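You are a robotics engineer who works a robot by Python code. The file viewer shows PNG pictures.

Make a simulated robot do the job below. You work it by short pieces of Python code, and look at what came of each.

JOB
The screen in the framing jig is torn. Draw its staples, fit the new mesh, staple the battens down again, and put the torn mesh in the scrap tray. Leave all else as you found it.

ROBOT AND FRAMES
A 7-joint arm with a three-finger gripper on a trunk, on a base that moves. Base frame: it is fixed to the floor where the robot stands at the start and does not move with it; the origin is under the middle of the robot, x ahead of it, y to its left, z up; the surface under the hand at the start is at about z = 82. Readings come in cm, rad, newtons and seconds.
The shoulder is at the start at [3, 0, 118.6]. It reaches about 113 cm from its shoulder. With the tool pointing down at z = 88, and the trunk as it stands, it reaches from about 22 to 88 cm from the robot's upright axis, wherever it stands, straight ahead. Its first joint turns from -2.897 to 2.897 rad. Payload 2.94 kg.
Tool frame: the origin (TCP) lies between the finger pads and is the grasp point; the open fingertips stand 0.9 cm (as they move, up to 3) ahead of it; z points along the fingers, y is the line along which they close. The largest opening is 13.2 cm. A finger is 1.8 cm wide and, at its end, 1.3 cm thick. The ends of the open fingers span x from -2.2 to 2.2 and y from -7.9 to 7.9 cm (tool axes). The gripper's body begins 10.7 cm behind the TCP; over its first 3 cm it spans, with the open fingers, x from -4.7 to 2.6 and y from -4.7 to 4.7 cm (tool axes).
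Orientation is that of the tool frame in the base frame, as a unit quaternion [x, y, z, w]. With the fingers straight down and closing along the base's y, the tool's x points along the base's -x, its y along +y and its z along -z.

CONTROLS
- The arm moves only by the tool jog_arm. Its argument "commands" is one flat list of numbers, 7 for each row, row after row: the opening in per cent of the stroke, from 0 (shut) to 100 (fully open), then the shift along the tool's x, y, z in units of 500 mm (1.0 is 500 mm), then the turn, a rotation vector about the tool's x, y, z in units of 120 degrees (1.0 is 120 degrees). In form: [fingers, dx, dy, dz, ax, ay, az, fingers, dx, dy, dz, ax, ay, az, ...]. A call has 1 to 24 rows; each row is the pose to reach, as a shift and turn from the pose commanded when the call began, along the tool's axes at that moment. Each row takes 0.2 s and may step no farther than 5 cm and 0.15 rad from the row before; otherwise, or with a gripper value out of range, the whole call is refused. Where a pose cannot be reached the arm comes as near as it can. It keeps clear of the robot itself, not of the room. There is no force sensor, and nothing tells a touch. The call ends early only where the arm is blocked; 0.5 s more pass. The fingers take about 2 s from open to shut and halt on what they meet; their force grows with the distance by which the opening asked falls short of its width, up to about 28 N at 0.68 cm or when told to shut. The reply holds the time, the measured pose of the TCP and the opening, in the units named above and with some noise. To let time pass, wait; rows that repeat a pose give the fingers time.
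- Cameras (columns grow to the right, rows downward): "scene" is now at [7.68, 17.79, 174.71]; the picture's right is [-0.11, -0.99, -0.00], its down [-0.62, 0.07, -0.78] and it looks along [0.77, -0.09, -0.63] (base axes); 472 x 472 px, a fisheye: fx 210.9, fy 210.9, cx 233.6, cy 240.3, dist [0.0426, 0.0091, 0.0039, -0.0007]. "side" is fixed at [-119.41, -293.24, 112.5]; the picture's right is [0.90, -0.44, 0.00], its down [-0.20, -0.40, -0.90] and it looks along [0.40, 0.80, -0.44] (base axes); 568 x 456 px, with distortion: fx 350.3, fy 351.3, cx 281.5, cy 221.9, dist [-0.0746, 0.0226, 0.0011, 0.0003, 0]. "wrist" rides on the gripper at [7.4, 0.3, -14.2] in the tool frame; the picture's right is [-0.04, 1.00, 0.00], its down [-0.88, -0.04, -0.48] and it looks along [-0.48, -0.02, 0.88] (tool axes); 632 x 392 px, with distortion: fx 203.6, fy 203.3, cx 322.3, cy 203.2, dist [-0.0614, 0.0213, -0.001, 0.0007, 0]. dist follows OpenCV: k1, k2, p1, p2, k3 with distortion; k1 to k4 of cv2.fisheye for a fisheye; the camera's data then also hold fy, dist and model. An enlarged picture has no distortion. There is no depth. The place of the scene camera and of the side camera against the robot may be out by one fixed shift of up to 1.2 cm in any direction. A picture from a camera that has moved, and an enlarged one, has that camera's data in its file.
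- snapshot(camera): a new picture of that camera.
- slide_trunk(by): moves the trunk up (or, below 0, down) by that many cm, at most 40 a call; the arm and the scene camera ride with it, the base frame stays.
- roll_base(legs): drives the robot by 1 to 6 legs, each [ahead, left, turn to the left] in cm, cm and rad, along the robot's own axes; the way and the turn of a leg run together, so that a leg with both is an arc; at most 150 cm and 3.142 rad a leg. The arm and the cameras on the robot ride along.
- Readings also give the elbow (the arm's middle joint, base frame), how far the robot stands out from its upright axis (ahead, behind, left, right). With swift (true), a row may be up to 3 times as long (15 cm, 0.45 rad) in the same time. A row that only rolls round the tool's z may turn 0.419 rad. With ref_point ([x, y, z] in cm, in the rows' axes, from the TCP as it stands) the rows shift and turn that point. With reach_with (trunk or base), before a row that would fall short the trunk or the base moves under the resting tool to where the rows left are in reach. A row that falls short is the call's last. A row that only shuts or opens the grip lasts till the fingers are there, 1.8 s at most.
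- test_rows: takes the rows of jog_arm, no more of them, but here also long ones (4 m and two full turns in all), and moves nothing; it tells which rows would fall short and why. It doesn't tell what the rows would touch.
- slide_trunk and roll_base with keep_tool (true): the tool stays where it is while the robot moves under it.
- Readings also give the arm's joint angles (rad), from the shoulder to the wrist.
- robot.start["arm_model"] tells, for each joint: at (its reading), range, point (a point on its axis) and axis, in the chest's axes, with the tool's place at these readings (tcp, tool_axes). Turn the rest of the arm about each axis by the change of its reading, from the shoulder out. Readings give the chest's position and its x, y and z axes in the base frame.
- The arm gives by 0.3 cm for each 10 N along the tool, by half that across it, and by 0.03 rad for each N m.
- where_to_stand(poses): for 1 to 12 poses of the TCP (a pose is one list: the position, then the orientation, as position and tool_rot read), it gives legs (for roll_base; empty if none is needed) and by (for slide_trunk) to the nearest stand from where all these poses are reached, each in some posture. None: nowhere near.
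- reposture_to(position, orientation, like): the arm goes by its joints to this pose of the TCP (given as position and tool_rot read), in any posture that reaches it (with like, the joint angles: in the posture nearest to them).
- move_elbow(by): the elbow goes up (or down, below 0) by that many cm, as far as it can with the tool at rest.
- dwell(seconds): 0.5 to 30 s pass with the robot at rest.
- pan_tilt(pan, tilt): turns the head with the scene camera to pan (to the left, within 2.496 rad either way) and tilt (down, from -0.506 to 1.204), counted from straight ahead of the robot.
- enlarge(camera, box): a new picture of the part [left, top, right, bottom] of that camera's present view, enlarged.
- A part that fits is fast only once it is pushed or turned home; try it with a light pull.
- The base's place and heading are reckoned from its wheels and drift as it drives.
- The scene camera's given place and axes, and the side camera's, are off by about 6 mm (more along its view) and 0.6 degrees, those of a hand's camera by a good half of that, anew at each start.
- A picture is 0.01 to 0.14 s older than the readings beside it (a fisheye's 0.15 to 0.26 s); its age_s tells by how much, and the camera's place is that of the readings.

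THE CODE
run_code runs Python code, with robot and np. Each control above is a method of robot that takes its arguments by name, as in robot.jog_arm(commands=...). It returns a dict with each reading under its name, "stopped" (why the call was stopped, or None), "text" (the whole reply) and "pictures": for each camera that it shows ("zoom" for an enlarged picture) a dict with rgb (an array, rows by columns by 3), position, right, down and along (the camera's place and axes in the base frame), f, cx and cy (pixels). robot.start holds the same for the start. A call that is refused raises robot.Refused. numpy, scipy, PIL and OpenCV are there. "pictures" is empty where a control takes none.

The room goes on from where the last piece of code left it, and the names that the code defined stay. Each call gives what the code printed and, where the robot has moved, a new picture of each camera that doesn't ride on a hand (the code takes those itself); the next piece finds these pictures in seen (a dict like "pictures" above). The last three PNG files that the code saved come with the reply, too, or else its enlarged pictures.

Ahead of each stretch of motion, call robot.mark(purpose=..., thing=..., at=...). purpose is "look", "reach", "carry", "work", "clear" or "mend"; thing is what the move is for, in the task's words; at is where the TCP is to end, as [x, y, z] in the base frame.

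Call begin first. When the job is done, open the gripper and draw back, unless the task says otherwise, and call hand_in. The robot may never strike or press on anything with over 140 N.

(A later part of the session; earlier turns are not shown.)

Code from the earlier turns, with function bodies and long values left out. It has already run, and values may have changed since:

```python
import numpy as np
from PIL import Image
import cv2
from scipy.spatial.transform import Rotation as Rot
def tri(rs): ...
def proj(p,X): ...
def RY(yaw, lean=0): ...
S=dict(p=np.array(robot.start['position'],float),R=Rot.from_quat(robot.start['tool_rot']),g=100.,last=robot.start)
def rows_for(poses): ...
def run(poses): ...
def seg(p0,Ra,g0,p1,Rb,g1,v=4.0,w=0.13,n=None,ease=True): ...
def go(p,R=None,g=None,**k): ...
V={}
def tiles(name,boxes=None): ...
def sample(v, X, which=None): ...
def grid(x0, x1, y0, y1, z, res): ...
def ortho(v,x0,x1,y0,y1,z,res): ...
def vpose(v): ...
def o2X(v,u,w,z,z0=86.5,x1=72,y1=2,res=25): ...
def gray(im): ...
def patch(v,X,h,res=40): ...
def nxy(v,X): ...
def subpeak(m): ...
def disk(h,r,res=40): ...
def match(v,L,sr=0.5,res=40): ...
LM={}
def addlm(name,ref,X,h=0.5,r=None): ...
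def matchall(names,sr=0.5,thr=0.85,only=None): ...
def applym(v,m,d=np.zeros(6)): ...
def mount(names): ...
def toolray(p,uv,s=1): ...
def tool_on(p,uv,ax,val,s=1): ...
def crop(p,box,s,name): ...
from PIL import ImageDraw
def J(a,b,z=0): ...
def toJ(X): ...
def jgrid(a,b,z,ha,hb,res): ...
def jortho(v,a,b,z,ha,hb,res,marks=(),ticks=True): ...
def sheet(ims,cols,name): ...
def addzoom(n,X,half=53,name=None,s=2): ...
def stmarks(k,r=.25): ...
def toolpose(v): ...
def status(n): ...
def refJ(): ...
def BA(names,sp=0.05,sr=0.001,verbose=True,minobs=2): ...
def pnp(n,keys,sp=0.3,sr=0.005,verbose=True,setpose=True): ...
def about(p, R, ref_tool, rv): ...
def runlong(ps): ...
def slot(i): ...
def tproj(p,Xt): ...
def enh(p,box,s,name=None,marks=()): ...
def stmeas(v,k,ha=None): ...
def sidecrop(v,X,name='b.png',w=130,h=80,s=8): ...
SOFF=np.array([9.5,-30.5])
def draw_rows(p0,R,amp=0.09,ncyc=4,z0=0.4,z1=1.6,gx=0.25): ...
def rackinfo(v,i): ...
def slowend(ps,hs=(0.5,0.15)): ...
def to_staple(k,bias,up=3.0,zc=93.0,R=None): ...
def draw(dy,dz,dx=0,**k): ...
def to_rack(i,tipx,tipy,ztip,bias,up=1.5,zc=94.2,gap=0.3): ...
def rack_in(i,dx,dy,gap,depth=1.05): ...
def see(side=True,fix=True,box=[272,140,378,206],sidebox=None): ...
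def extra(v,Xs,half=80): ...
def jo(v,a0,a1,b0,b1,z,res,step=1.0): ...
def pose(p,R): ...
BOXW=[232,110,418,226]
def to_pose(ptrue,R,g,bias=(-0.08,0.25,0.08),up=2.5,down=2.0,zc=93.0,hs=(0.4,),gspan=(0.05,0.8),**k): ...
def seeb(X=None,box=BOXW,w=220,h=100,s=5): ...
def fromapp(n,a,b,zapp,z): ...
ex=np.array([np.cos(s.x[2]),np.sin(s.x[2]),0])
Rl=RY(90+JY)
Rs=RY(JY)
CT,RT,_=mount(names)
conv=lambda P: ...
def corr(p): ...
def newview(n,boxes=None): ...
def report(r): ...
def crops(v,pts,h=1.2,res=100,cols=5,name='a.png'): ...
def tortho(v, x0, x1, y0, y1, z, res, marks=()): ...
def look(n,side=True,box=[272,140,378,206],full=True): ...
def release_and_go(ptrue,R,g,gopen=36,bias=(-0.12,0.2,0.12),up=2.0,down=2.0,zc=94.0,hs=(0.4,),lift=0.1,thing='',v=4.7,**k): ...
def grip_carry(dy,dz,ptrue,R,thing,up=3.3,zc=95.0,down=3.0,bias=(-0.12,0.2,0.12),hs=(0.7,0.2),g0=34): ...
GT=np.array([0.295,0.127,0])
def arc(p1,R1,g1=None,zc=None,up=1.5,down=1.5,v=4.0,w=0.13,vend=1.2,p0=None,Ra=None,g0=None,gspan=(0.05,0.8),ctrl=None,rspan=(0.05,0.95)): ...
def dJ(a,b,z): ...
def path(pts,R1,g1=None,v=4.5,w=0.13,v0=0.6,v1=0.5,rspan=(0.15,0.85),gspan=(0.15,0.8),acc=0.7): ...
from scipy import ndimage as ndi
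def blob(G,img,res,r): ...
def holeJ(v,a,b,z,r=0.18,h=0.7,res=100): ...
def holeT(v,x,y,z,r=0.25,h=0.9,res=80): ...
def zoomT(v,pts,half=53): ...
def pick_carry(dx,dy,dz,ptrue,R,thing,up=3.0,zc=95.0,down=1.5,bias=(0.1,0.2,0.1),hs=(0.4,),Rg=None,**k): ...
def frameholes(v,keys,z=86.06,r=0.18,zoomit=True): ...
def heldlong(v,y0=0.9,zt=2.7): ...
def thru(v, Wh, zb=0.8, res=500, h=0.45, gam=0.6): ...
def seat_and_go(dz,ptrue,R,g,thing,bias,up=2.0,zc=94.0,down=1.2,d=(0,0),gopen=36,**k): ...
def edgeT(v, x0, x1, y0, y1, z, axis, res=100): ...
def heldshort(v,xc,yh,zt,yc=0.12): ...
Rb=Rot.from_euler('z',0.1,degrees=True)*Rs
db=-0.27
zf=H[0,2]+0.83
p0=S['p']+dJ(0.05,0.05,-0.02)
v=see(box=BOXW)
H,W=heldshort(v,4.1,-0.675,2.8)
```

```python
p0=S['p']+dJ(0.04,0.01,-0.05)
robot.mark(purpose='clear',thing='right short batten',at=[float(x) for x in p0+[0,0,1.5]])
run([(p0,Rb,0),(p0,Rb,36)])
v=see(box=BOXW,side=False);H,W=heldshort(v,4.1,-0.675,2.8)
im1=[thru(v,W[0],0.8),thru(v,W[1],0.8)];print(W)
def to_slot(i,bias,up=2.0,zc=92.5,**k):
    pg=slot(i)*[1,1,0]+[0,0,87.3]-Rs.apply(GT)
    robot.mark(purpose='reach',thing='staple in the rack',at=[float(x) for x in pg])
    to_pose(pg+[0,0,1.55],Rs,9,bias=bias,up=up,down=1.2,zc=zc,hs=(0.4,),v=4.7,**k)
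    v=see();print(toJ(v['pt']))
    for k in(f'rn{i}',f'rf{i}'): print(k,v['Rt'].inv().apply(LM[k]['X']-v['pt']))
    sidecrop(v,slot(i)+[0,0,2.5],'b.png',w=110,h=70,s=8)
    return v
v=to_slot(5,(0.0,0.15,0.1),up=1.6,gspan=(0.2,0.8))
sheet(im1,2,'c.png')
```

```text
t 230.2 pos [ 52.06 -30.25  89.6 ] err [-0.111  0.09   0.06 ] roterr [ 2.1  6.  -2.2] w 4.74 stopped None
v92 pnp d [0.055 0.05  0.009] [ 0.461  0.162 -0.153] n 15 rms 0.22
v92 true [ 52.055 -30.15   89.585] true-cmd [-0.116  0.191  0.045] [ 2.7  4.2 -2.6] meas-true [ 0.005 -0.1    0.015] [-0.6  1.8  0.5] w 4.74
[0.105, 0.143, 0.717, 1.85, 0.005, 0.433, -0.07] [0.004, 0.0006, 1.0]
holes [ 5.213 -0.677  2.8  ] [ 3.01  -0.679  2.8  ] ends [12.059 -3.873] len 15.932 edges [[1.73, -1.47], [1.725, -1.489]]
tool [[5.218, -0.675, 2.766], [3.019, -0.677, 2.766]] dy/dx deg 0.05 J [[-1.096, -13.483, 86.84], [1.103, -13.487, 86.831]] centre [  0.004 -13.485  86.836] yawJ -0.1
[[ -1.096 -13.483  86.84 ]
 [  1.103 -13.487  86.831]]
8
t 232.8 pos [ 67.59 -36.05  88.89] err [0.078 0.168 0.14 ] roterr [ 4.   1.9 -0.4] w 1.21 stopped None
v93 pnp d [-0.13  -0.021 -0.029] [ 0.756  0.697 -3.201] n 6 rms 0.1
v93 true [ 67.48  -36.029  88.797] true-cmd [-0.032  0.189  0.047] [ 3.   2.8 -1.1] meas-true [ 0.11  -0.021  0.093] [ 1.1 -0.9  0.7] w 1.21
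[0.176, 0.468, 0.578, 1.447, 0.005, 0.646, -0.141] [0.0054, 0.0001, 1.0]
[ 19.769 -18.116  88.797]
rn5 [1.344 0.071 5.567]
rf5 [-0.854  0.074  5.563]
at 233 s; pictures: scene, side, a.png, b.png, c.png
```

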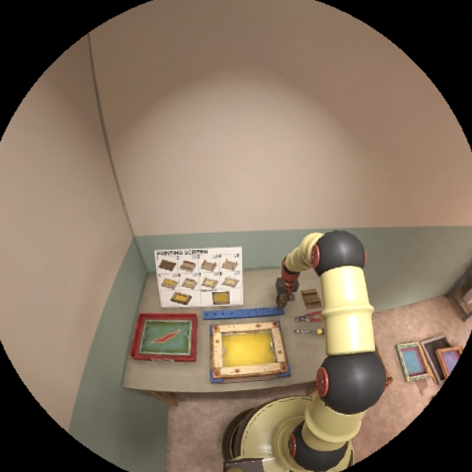

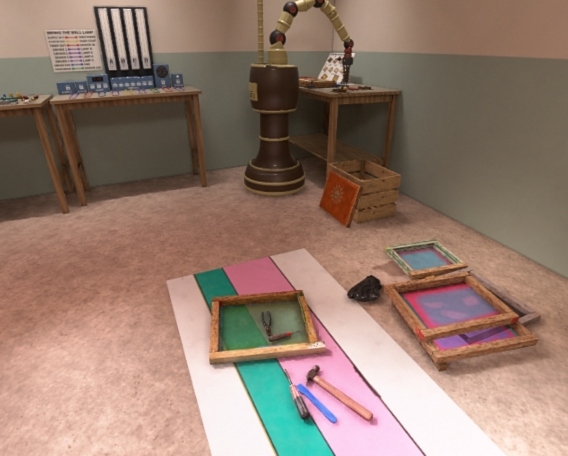

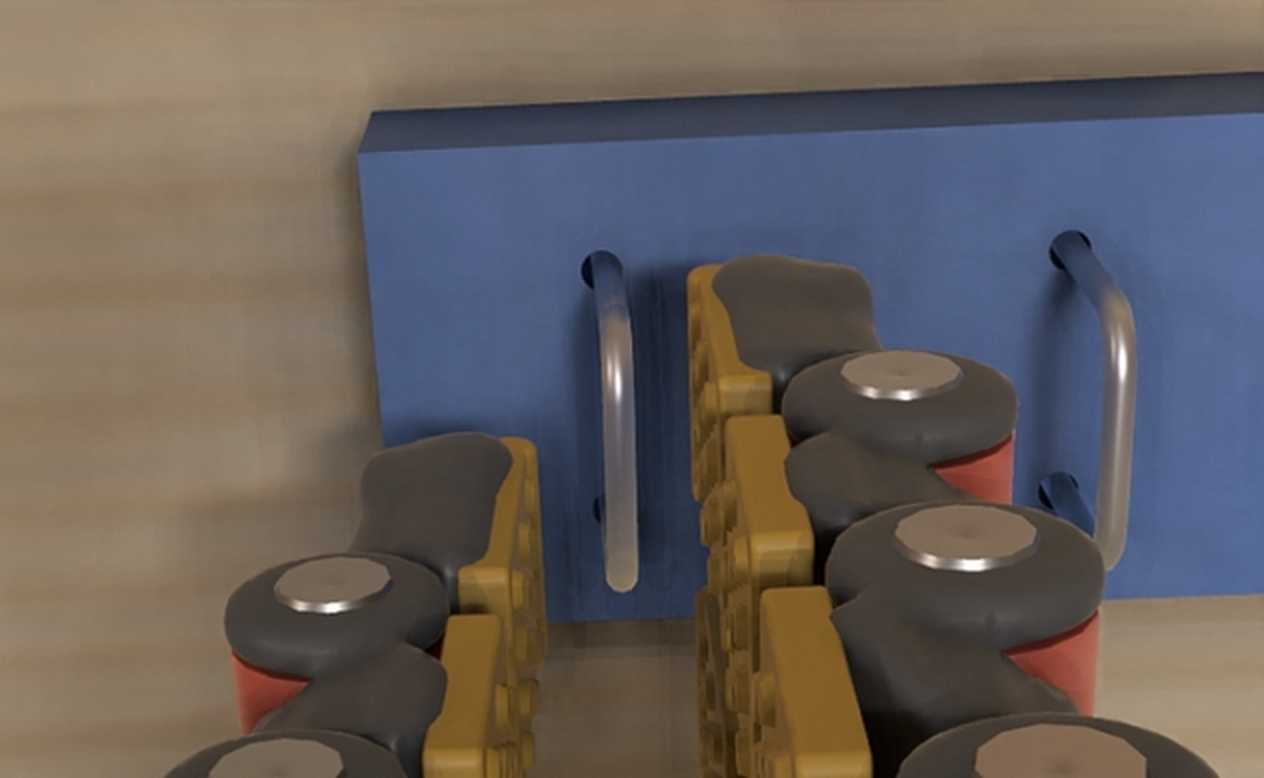

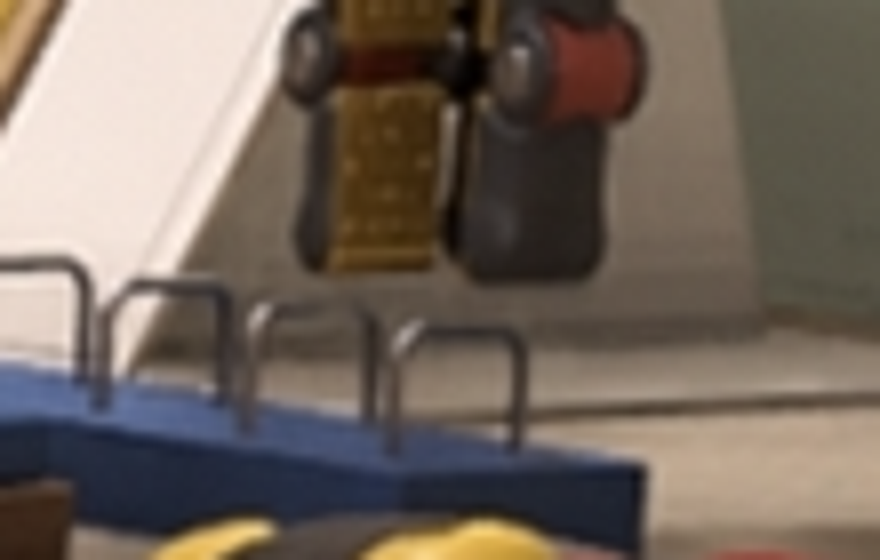

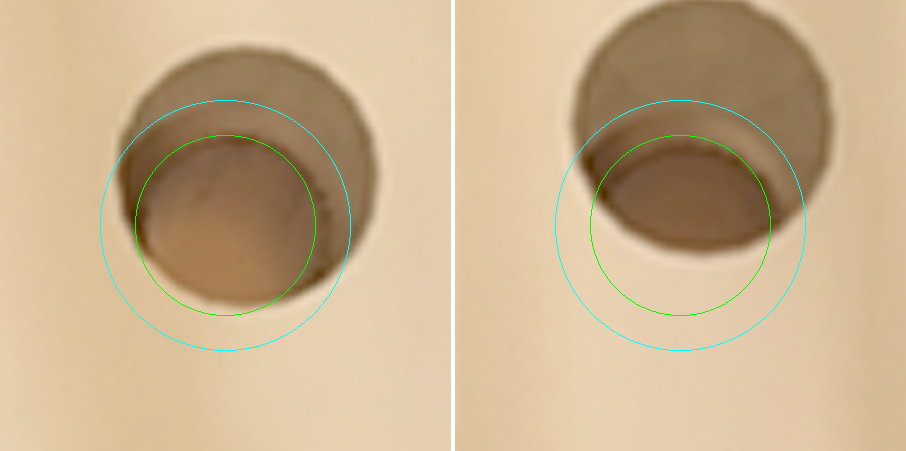

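```python
HOLE={'R':(0.0,-13.485,0),'L':(-0.05,13.5,0),'FR':(10.5,-6.5,1),'FL':(10.52,6.5,1),'NR':(-10.53,-6.5,1),'NL':(-10.58,6.5,1)}
def fetch(dx,dy,dz,key,bias,xc=0.27,ztip=5.4,gap=0.35,zc=94.0,yaw=0.1):
    p0=S['p']+Rs.apply([dx,dy,0])
    r=run([(p0+[0,0,dz*f],Rs,9) for f in(0.3,0.75,0.97)]+[(p0+[0,0,dz],Rs,0),(p0+[0,0,dz],Rs,0)])
    vg=see(side=False)
    assert 0.15<r['gripper_width']<0.4 and not r['stopped']
    a,b,l=HOLE[key];R=Rot.from_euler('z',yaw,degrees=True)*(Rl if l else Rs)
    pt=J(a,b,86.86+gap+ztip)-R.apply([xc,0.127,0])
    robot.mark(purpose='carry',thing='staple',at=[float(x) for x in pt-[0,0,gap+2.05]])
    to_pose(pt,R,0,bias=bias,up=2.2,zc=zc,down=1.0,hs=(0.4,0.1),v=4.5,vend=0.9,rspan=(0.15,0.9))
    v=see();print(toJ(v['pt']))
    sidecrop(v,J(a,b,87.8),'b.png',w=110,h=70,s=8)
    enh(v['t'][0],(262,100,342,175),10,'c.png')
    return vg,v
vg,v=fetch(0,0.0,-1.5,'R',(-0.05,0.2,0.1),xc=0.245)
```

```text
t 234.8 pos [ 67.56 -36.    87.37] err [0.048 0.218 0.12 ] roterr [ 4.1  3.9 -0.4] w 0.22 stopped None
v94 pnp d [-0.083  0.097 -0.061] [ 1.683  0.537 -2.184] n 5 rms 0.06
v94 true [ 67.435 -35.986  87.36 ] true-cmd [-0.077  0.233  0.11 ] [ 3.4  3.6 -1.2] meas-true [ 0.125 -0.014  0.01 ] [0.7 0.3 0.8] w 0.22
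[0.176, 0.489, 0.586, 1.438, 0.005, 0.627, -0.14] [0.0054, 0.0001, 1.0]
11
t 237.9 pos [ 48.15 -30.98  92.57] err [-0.039  0.015  0.06 ] roterr [ 4.1  3.9 -2.2] w 0.22 stopped None
v95 pnp d [ 0.007 -0.046  0.044] [-0.148  1.022 -1.409] n 15 rms 0.2
v95 true [ 48.087 -30.811  92.584] true-cmd [-0.103  0.184  0.074] [ 3.9  3.6 -1.5] meas-true [ 0.063 -0.169 -0.014] [ 0.2  0.3 -0.7] w 0.22
[0.133, 0.016, 0.721, 1.958, 0.007, 0.449, -0.099] [0.0034, 0.0006, 1.0]
[  0.193 -13.629  92.584]
at 238 s; pictures: scene, side, a.png, b.png, c.png
```

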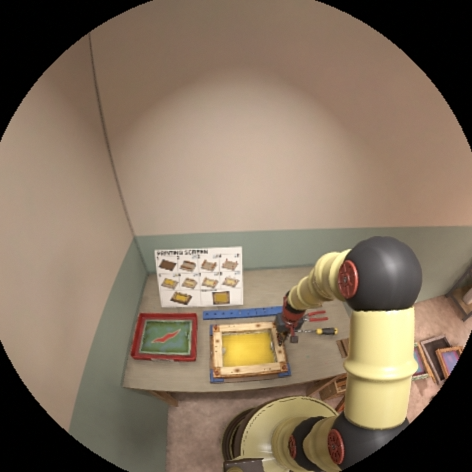

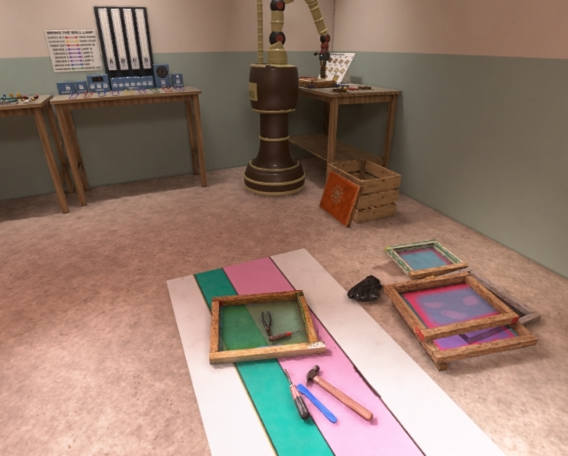

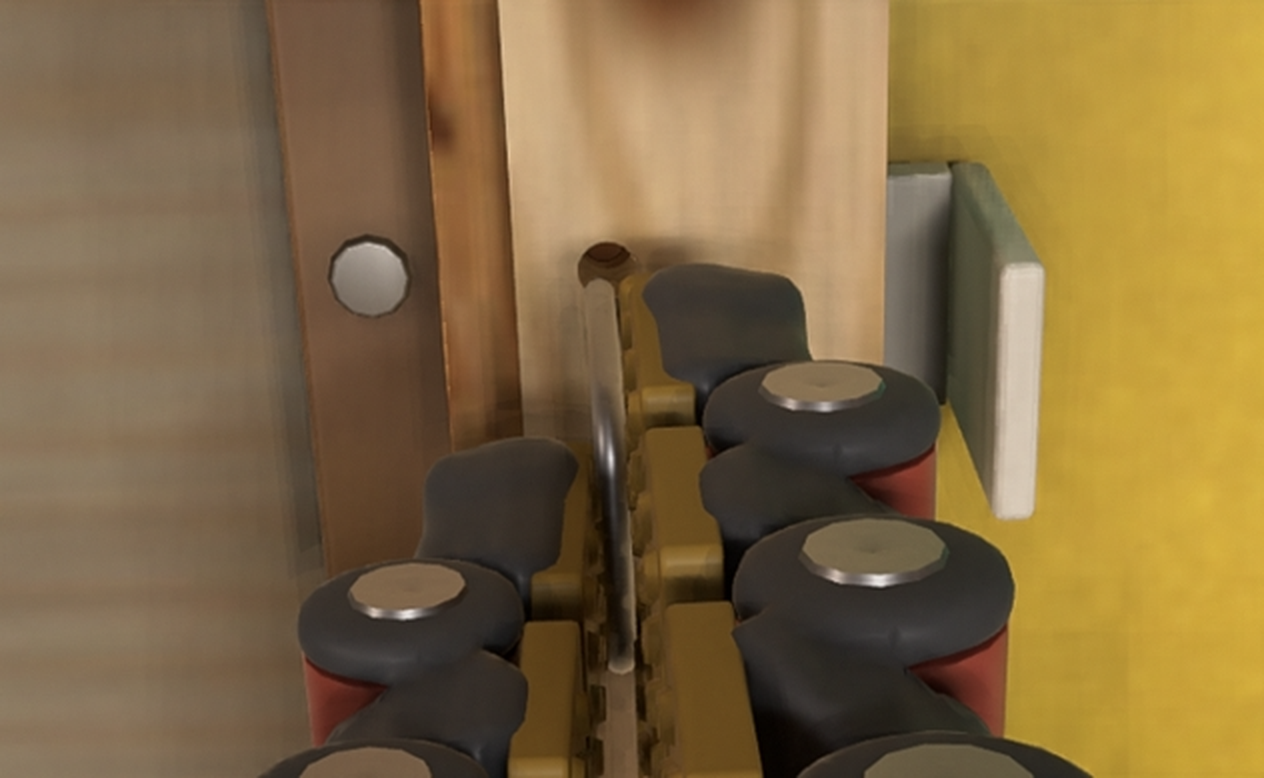

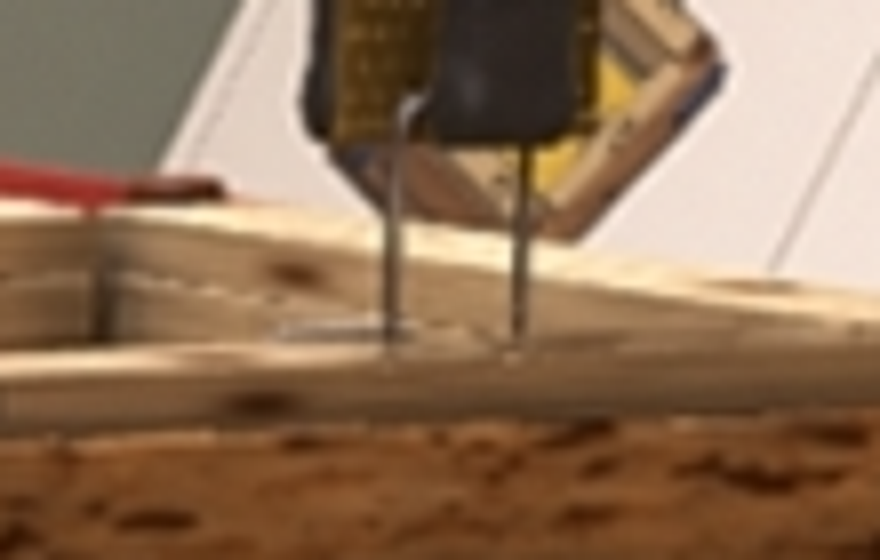

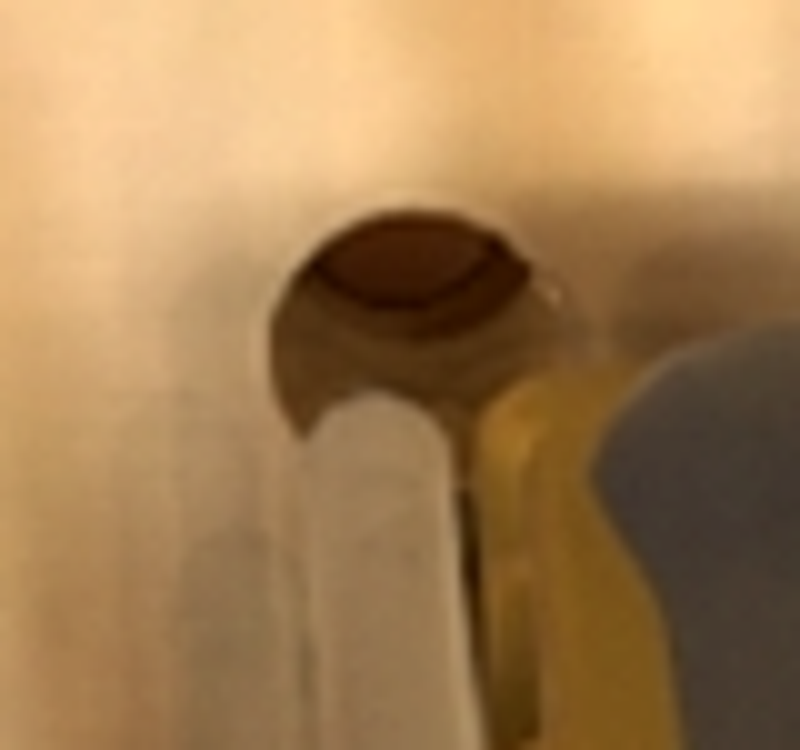

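```python
def cpx(u,w): return (262+(u+.5)/10-.5,100+(w+.5)/10-.5)
def tipinfo(v,tip,hole,ztip=5.4,zh=None):
    zh=v['pt'][2]-86.86 if zh is None else zh
    t=tool_on(v['t'][0],cpx(*tip),2,ztip);h=tool_on(v['t'][0],cpx(*hole),2,zh)
    print('tip',t,'hole',h,'hole-tip',h-t);return h-t
d=tipinfo(v,(370,392),(417,345))
print(holeT(v,1.3,0.13,v['pt'][2]-86.86)[:3])
zh=v['pt'][2]-86.86
print('batten edges y',[[round(edgeT(v,x-0.5,x+0.5,y-0.3,y+0.3,zh,1),3) for y in(-0.67,2.53)] for x in (3.2,7.3)],'end x',edgeT(v,7.8,8.5,0,2,zh,0))
for uv in [(612,500),(621,665)]: print(tool_on(v['t'][0],uv,2,2.0,2))
sheet([enh(vg['t'][0],(262,100,342,175),6),enh(v['t'][0],(262,100,342,175),6)],2,'a.png')
```

```text
tip [1.311 0.044 5.4  ] hole [1.292 0.124 5.724] hole-tip [-0.02   0.08   0.324]
(array([1.308, 0.104, 5.724]), np.float64(0.4467845783569665), np.float64(59.817704322780564))
batten edges y [[np.float64(-0.679), np.float64(2.514)], [np.float64(-0.679), np.float64(2.511)]] end x 8.128370562406968
[0.675 0.125 2.   ]
[-0.682  0.14   2.   ]
at 238 s; pictures: a.png
```

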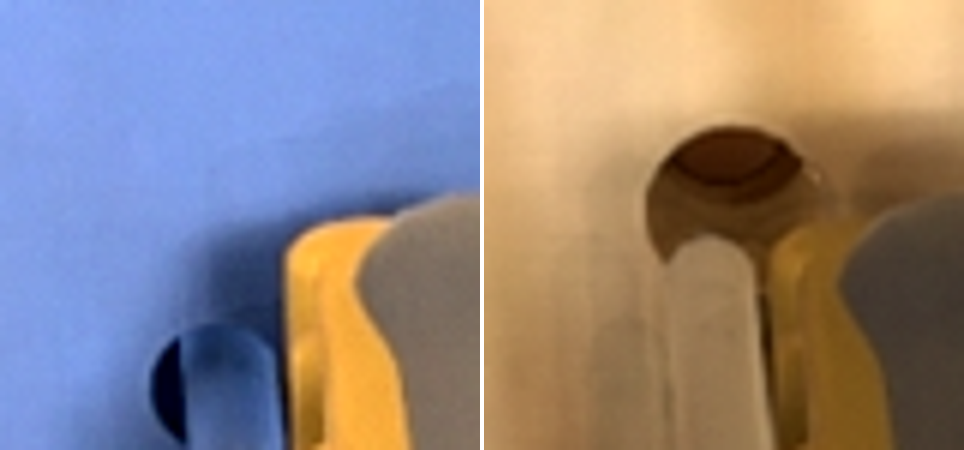

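```python
def feed(dx,dy,gap,depth=1.15):
    R=S['R'];p0=S['p']+R.apply([dx,dy,0])
    robot.mark(purpose='work',thing='staple',at=[float(x) for x in p0-[0,0,gap+2.05]])
    r=run([(p0+[0,0,-h],R,0) for h in (0.08,gap+0.05,gap+0.45,gap+0.85,gap+depth)])
    v=see();print(toJ(v['pt']))
    sidecrop(v,v['pt']-[0,0,3.6],'b.png',w=110,h=70,s=8)
    return v
v=feed(-0.01,0.06,0.33)
```

```text
t 239.3 pos [ 48.12 -30.78  91.13] err [-0.081  0.155  0.1  ] roterr [ 4.1  5.9 -2.2] w 0.22 stopped None
v96 pnp d [0.024 0.027 0.008] [-0.179 -1.091 -0.113] n 15 rms 0.21
v96 true [ 48.06  -30.743  91.267] true-cmd [-0.141  0.192  0.237] [ 4.3  5.2 -3.1] meas-true [ 0.06  -0.037 -0.137] [-0.2  0.7  1. ] w 0.22
[0.131, 0.038, 0.737, 1.948, 0.009, 0.421, -0.098] [0.0034, 0.0006, 1.0]
[  0.164 -13.563  91.267]
at 239 s; pictures: scene, side, a.png, b.png
```

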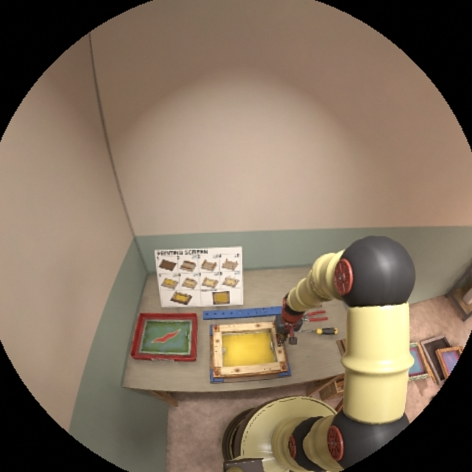

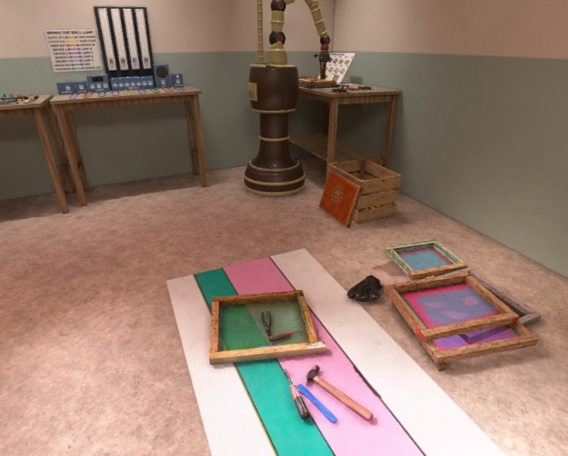

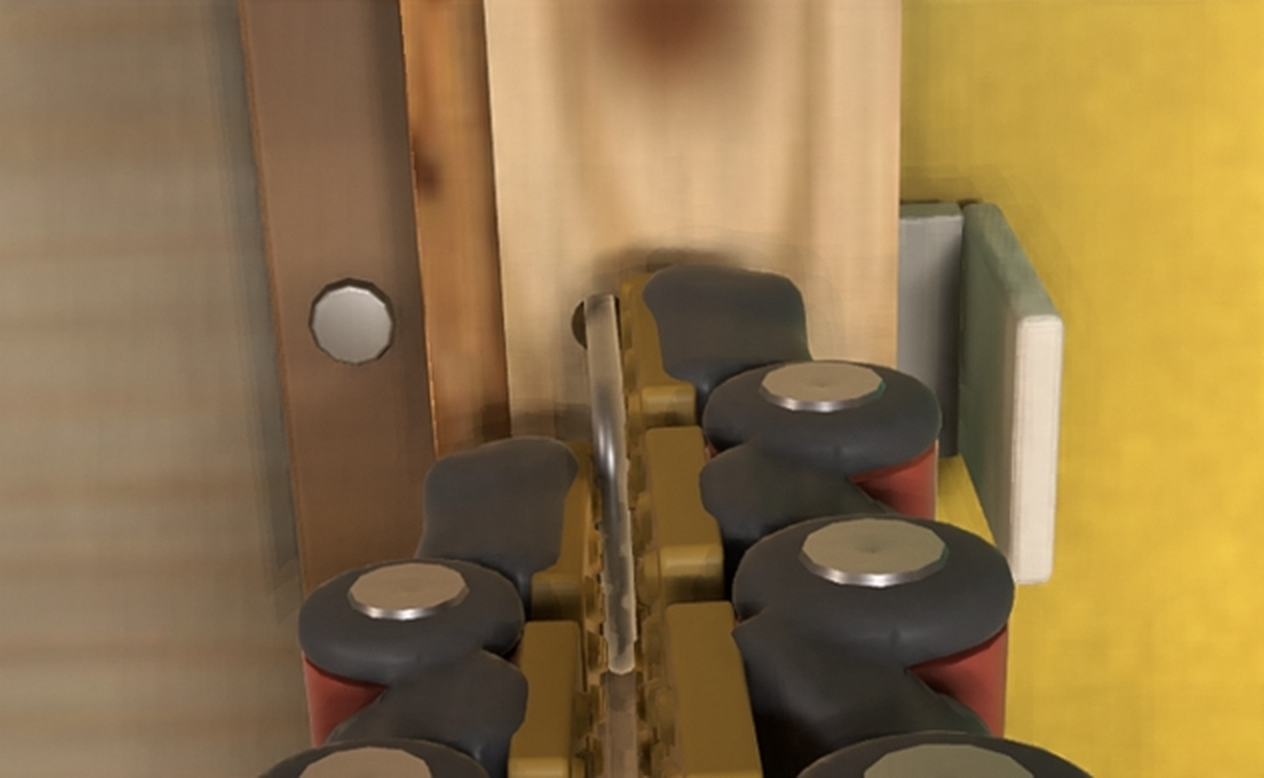

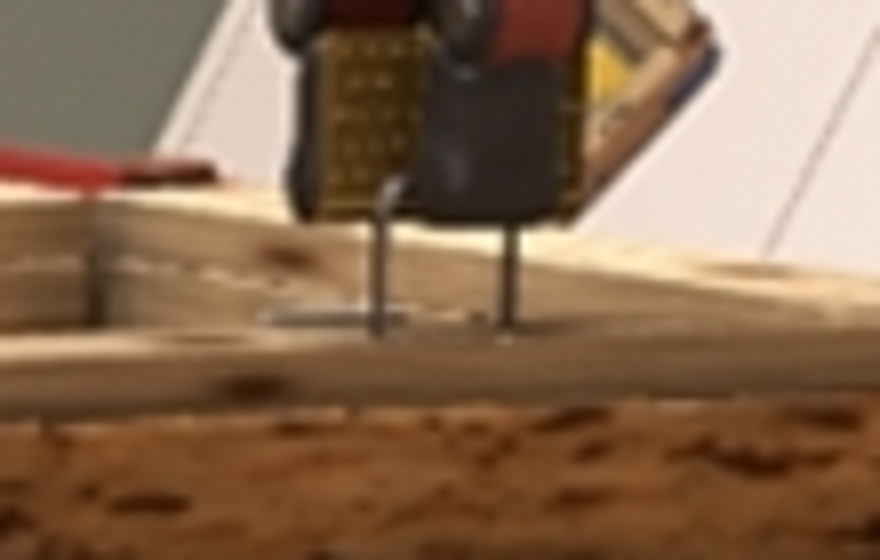

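```python
def battenz(v,z0,y0=-0.67,y1=2.53,xs=(3.2,7.3)):
    # tool z of the batten's top from its width
    z=z0
    for it in range(2):
        w=np.mean([edgeT(v,x-0.5,x+0.5,y1-0.3,y1+0.3,z,1)-edgeT(v,x-0.5,x+0.5,y0-0.3,y0+0.3,z,1) for x in xs])
        z=CT[2]+(z-CT[2])*3.195/w
    return z
print(battenz(V['v95'],5.72),battenz(v,4.4))
R=S['R'];p0=S['p'].copy()
r=run([(p0+[0,0,-h],R,0) for h in (0.35,0.7,1.0,1.2,1.3)])
v=see();print(toJ(v['pt']),battenz(v,3.3))
sidecrop(v,v['pt']-[0,0,3.0],'b.png',w=110,h=70,s=8)
```

```text
5.743585549824189 4.422702952606649
t 240.5 pos [ 48.15 -30.8   90.35] err [-0.051  0.135  0.62 ] roterr [ 0.   2.  -6.2] w 0.22 stopped None
v97 pnp d [0.024 0.001 0.052] [ 0.19 -0.14 -1.27] n 16 rms 0.19
v97 true [ 48.107 -30.785  90.335] true-cmd [-0.095  0.15   0.605] [ 2.   3.3 -3.5] meas-true [ 0.043 -0.015  0.015] [-2.  -1.3 -2.7] w 0.22
[0.129, 0.056, 0.747, 1.937, 0.003, 0.4, -0.091] [0.0026, 0.0003, 1.0]
[  0.212 -13.603  90.335] 3.4898730920499723
at 240 s; pictures: scene, side, a.png, b.png
```

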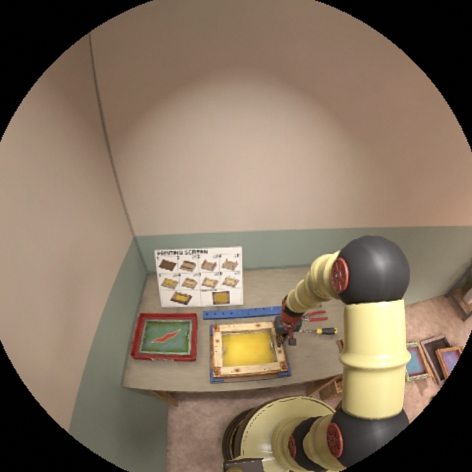

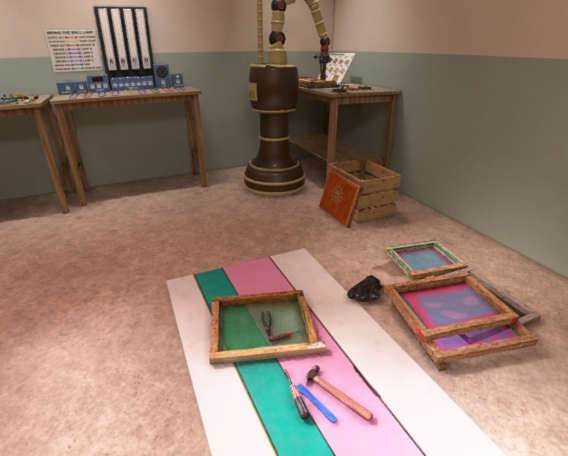

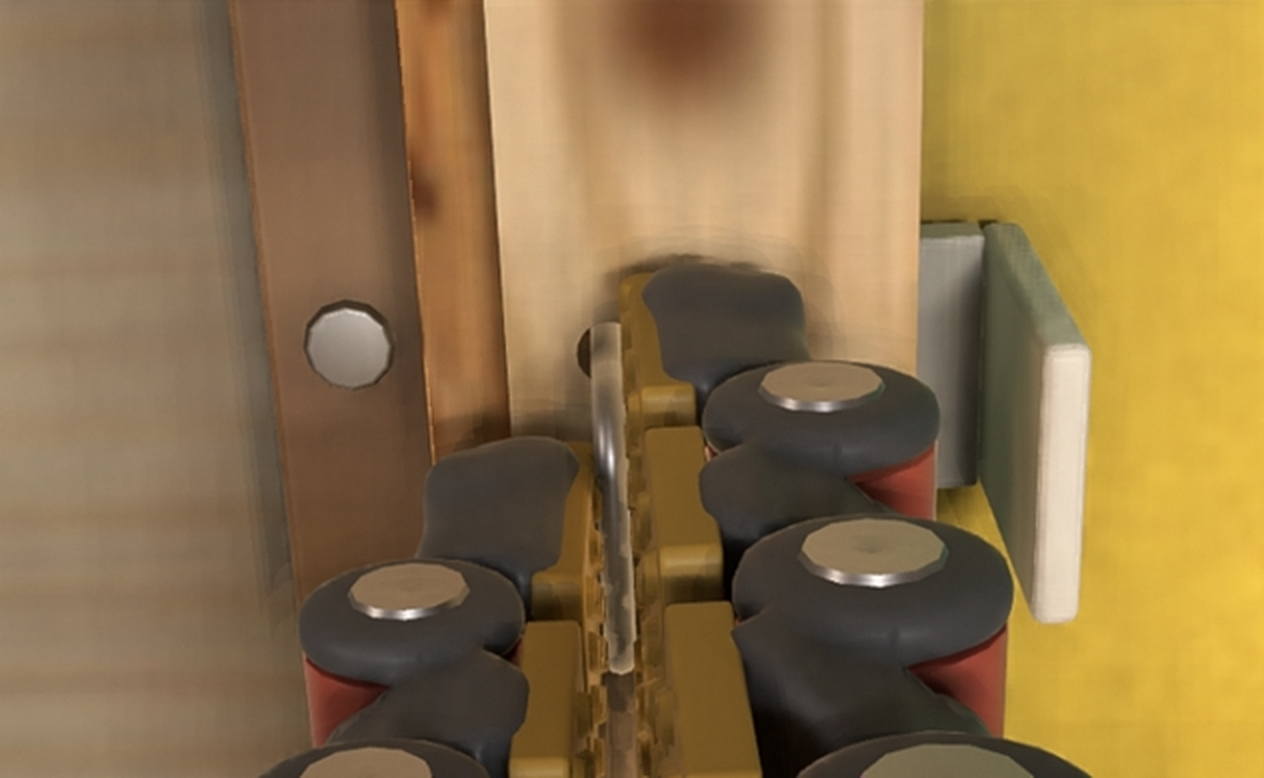

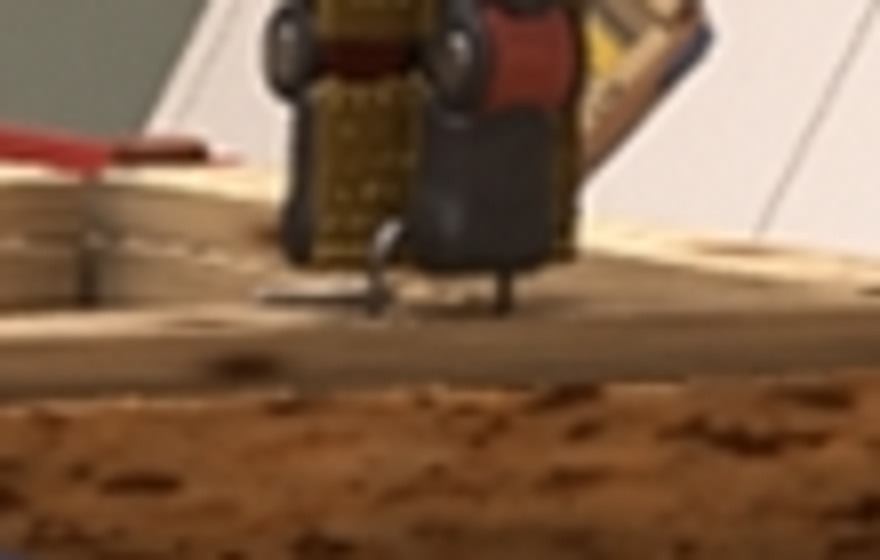

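```python
for n,u in V.items():
    if 'cmd' in u:
        q=toJ(u['cmd'])
        if abs(q[0])<1 and abs(abs(q[1])-13.5)<1 : print(n,np.round(q,2),u['w'],'side' in u, u['t'][0]['rgb'].shape, u['t'][0]['f'])
```

```text
v22 [ 0.45 13.34 89.99] 1.22 True (389, 632, 3) 1190.2
v23 [ 0.45 13.17 91.34] 0.26 True (389, 632, 3) 1190.2
v37 [  0.42 -13.57  89.95] 1.18 True (389, 632, 3) 1190.2
v38 [  0.42 -13.77  91.52] 0.25 True (389, 632, 3) 1190.2
v95 [  0.3  -13.81  92.51] 0.22 True (389, 632, 3) 1190.2
v96 [  0.31 -13.75  91.03] 0.22 True (389, 632, 3) 1190.2
v97 [  0.31 -13.75  89.73] 0.22 True (389, 632, 3) 1190.2
at 240 s; pictures: none, as the robot has not moved
```

```python
def sideplane(p,c,dirv,hw=3,z0=85.3,z1=90.3,res=110):
    s=np.arange(-hw,hw,1/res);z=np.arange(z1,z0,-1/res)
    G=np.array(c)[None,None]*[1,1,0]+s[None,:,None]*dirv+z[:,None,None]*np.array([0,0,1.])
    uv=(proj(p,G.reshape(-1,3))+SOFF).reshape(len(z),len(s),2).astype(np.float32)
    im=cv2.remap(np.asarray(p['rgb']).astype(np.uint8),uv[...,0],uv[...,1],cv2.INTER_CUBIC)
    I=Image.fromarray((255*(im/255.)**0.7).astype(np.uint8));d=ImageDraw.Draw(I)
    for zz in np.arange(86,z1,0.5): w=(z1-zz)*res;d.line([0,w,12,w],fill=(0,255,255));d.text((14,w-5),'%g'%zz,fill=(0,255,255))
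    return I
ims=[sideplane(V[n]['side'],J(0,-13.49),ex) for n in('v37','v97','v95','v38')]
sheet(ims,2,'a.png')
print([V[n]['side']['f'] for n in('v37','v97')])
sheet([enh(V[n]['t'][0],(250,130,370,360),4) for n in('v37','v38','v97')],3,'b.png')
print(toolpose(V['v37'])[0])
```

```text
[2430.0, 2435.2]
[ 48.326 -30.557  89.92 ]
at 240 s; pictures: a.png, b.png
```

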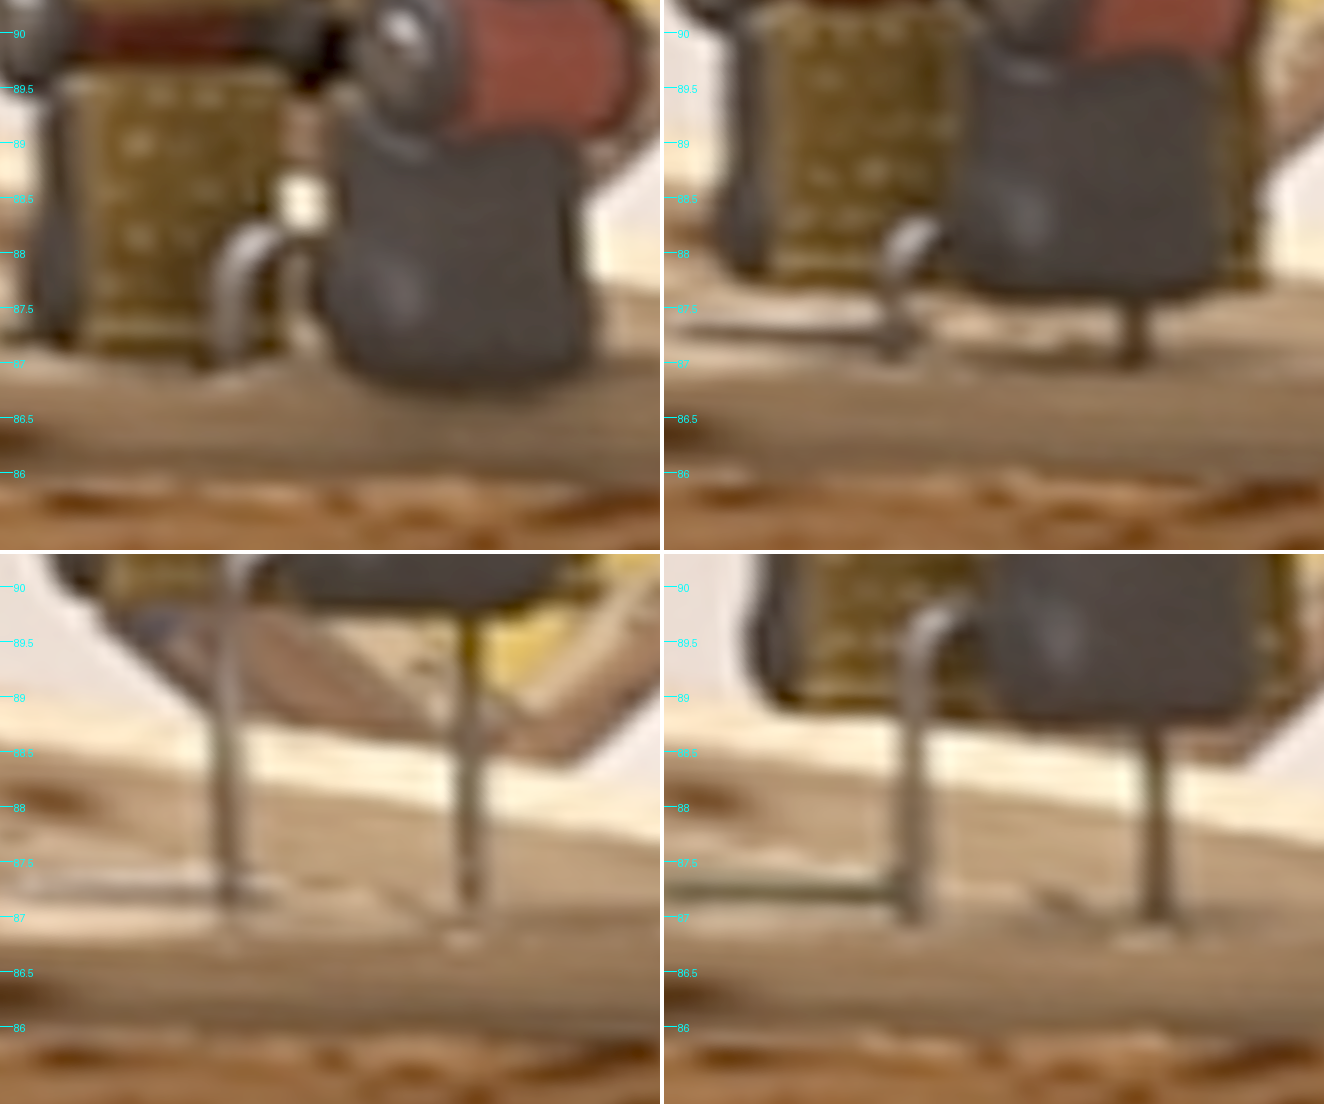

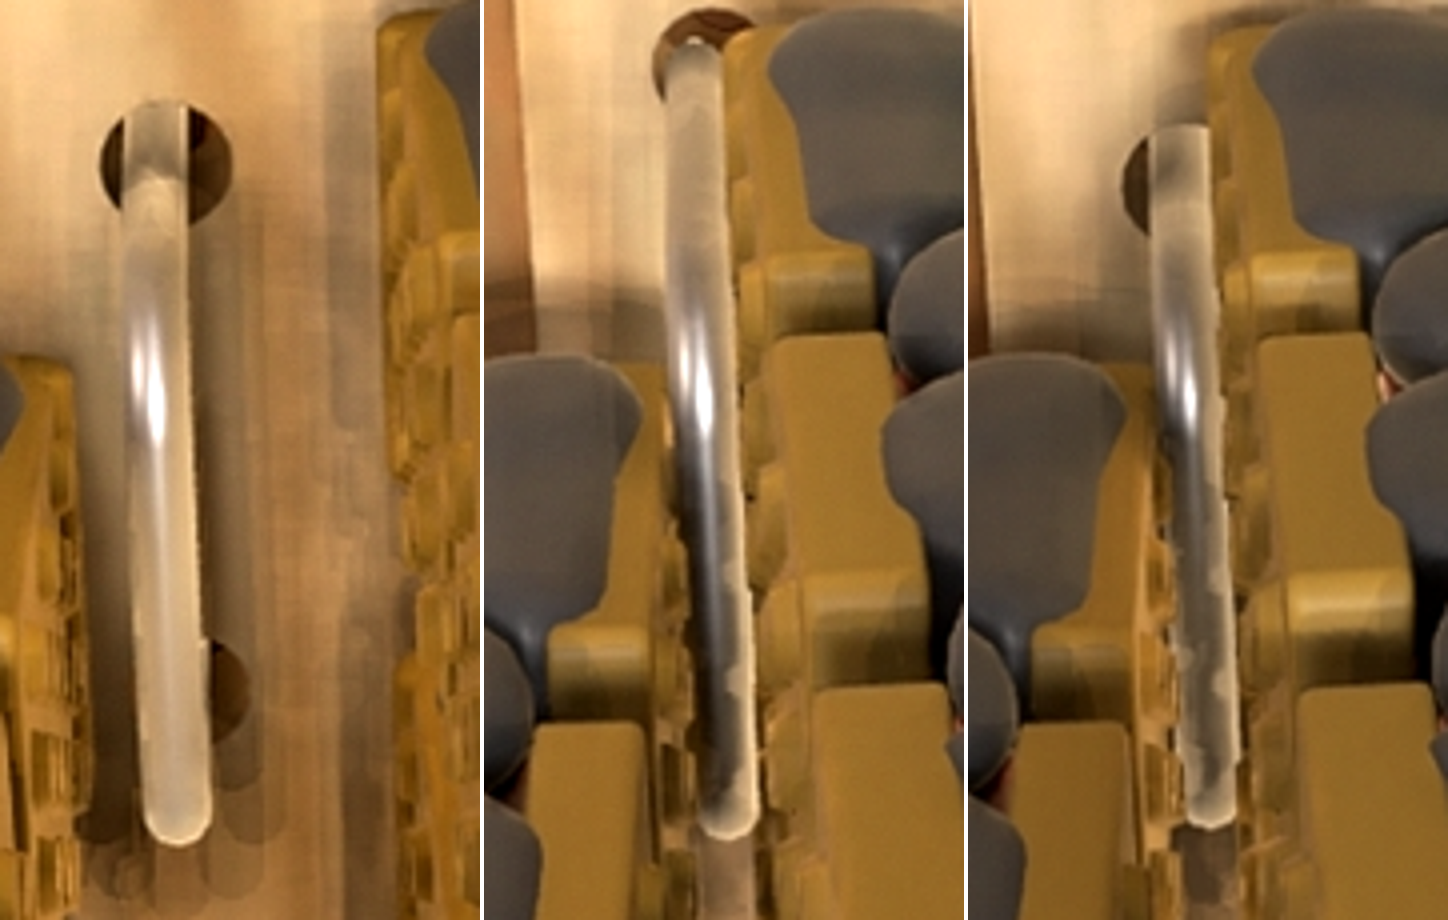

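```python
def crown(v):
    # far end of the held crown in the picture (row), to see slip in the pads
    a=np.asarray(v['t'][0]['rgb'],float)[315:350,307:314].mean((1,2));g=np.gradient(ndi.gaussian_filter1d(a,0.8));i=int(np.argmin(g))
    return round(315+i+0.5*(g[i-1]-g[i+1])/(g[i-1]-2*g[i]+g[i+1]),2)
print([crown(V[n]) for n in('v95','v96','v97')])
R=S['R'];p0=S['p'].copy()
r=run([(p0+[0,0,-h],R,0) for h in (0.2,0.35)])
v=see();print(toJ(v['pt']),battenz(v,3.4),crown(v))
sheet([sideplane(V[n]['side'],J(0,-13.49),ex) for n in('v37','v97',v['name'])],3,'b.png')
```

```text
[np.float64(336.33), np.float64(336.34), np.float64(336.47)]
t 241.0 pos [ 48.15 -30.8   90.33] err [-0.051  0.135  0.95 ] roterr [ 0.   2.  -6.2] w 0.22 stopped None
v98 pnp d [0.025 0.006 0.054] [ 0.082 -0.22  -1.35 ] n 16 rms 0.19
v98 true [ 48.109 -30.783  90.313] true-cmd [-0.093  0.152  0.933] [ 1.8  2.5 -3.6] meas-true [ 0.041 -0.017  0.017] [-1.8 -0.5 -2.6] w 0.22
[0.129, 0.059, 0.747, 1.936, 0.003, 0.4, -0.091] [0.0016, 0.0005, 1.0]
[  0.214 -13.601  90.313] 3.4645607307901756 336.45
at 241 s; pictures: scene, side, a.png, b.png
```

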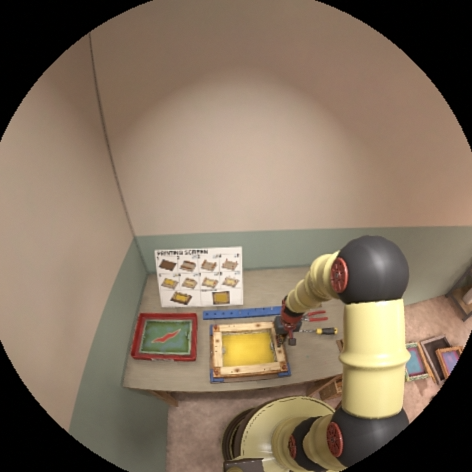

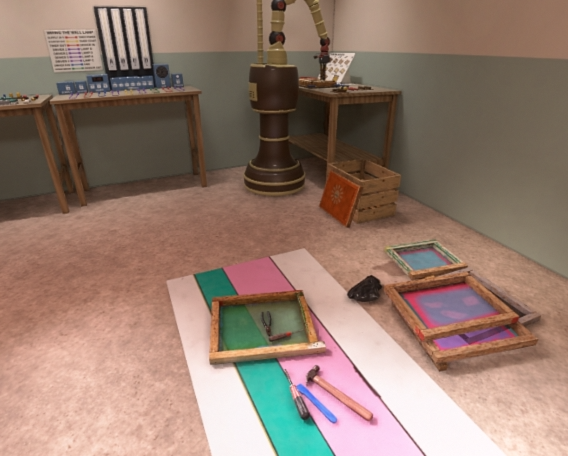

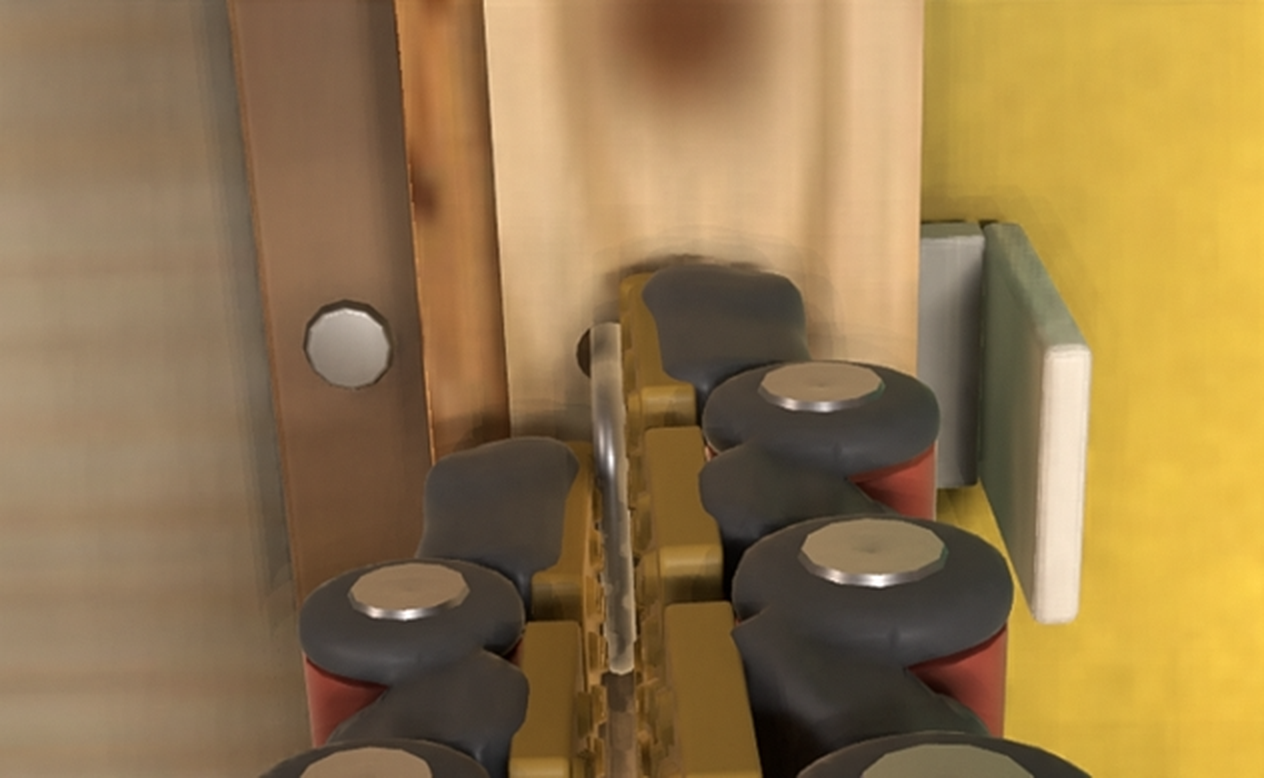

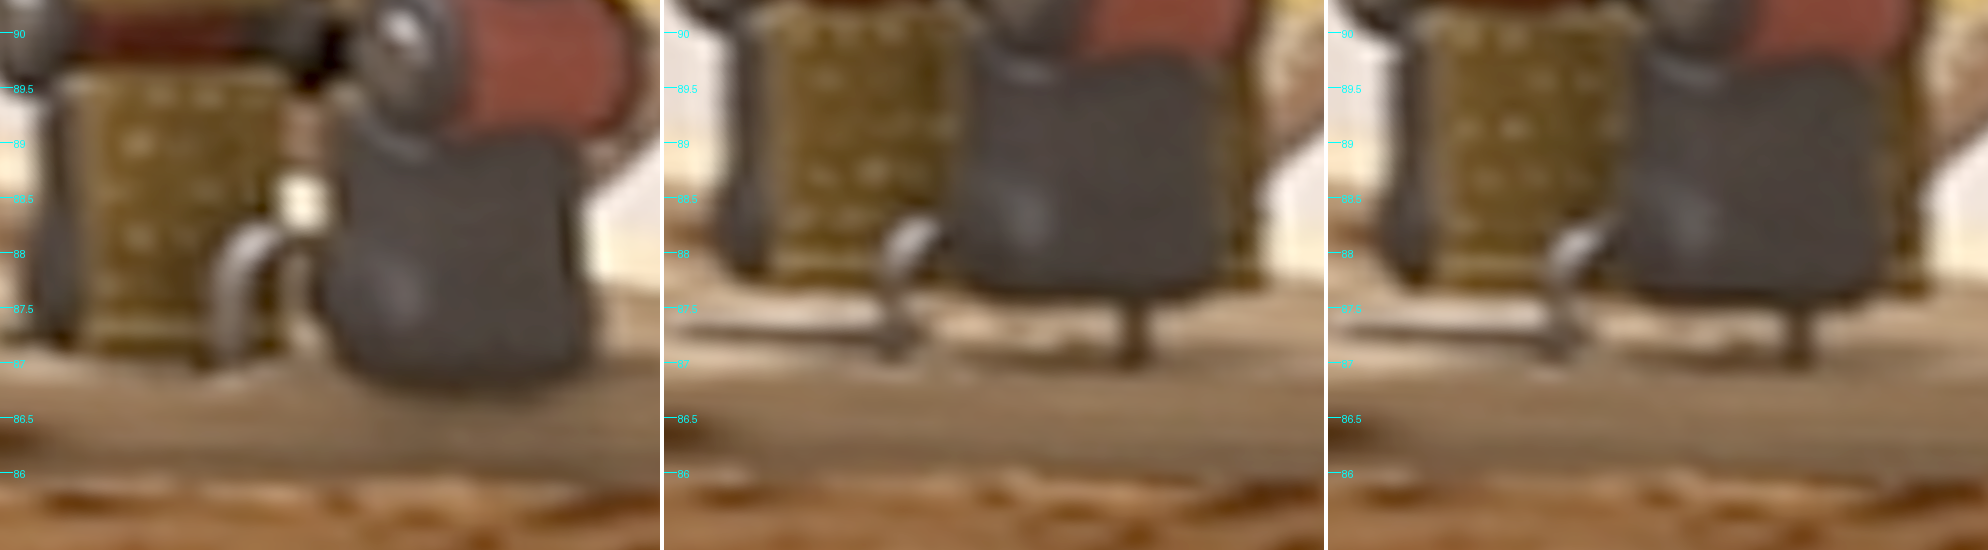

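```python
p0=S['p'].copy();zhome=v['pt'][2]
def at(z): return np.array([p0[0],p0[1],z])
r=run([(at(zhome-0.35),R,0),(at(zhome+0.05),R,0),(at(zhome+0.25),R,0)])
v=see();print(toJ(v['pt']),battenz(v,3.4),crown(v))
sheet([sideplane(V[n]['side'],J(0,-13.49),ex) for n in('v98',v['name'])],2,'b.png')
```

```text
t 241.9 pos [ 48.26 -30.84  90.47] err [ 0.059  0.095 -0.093] roterr [ 2.   2.  -4.2] w 0.22 stopped None
v99 pnp d [-0.044  0.014 -0.04 ] [0.15  0.88  0.756] n 16 rms 0.2
v99 true [ 48.12  -30.734  90.429] true-cmd [-0.081  0.201 -0.134] [ 3.   3.9 -3. ] meas-true [ 0.14  -0.106  0.041] [-1.  -1.9 -1.2] w 0.22
[0.129, 0.051, 0.747, 1.943, 0.005, 0.401, -0.094] [0.0039, 0.0004, 1.0]
[  0.224 -13.552  90.429] 3.4950207219793157 336.47
at 242 s; pictures: scene, side, a.png, b.png
```

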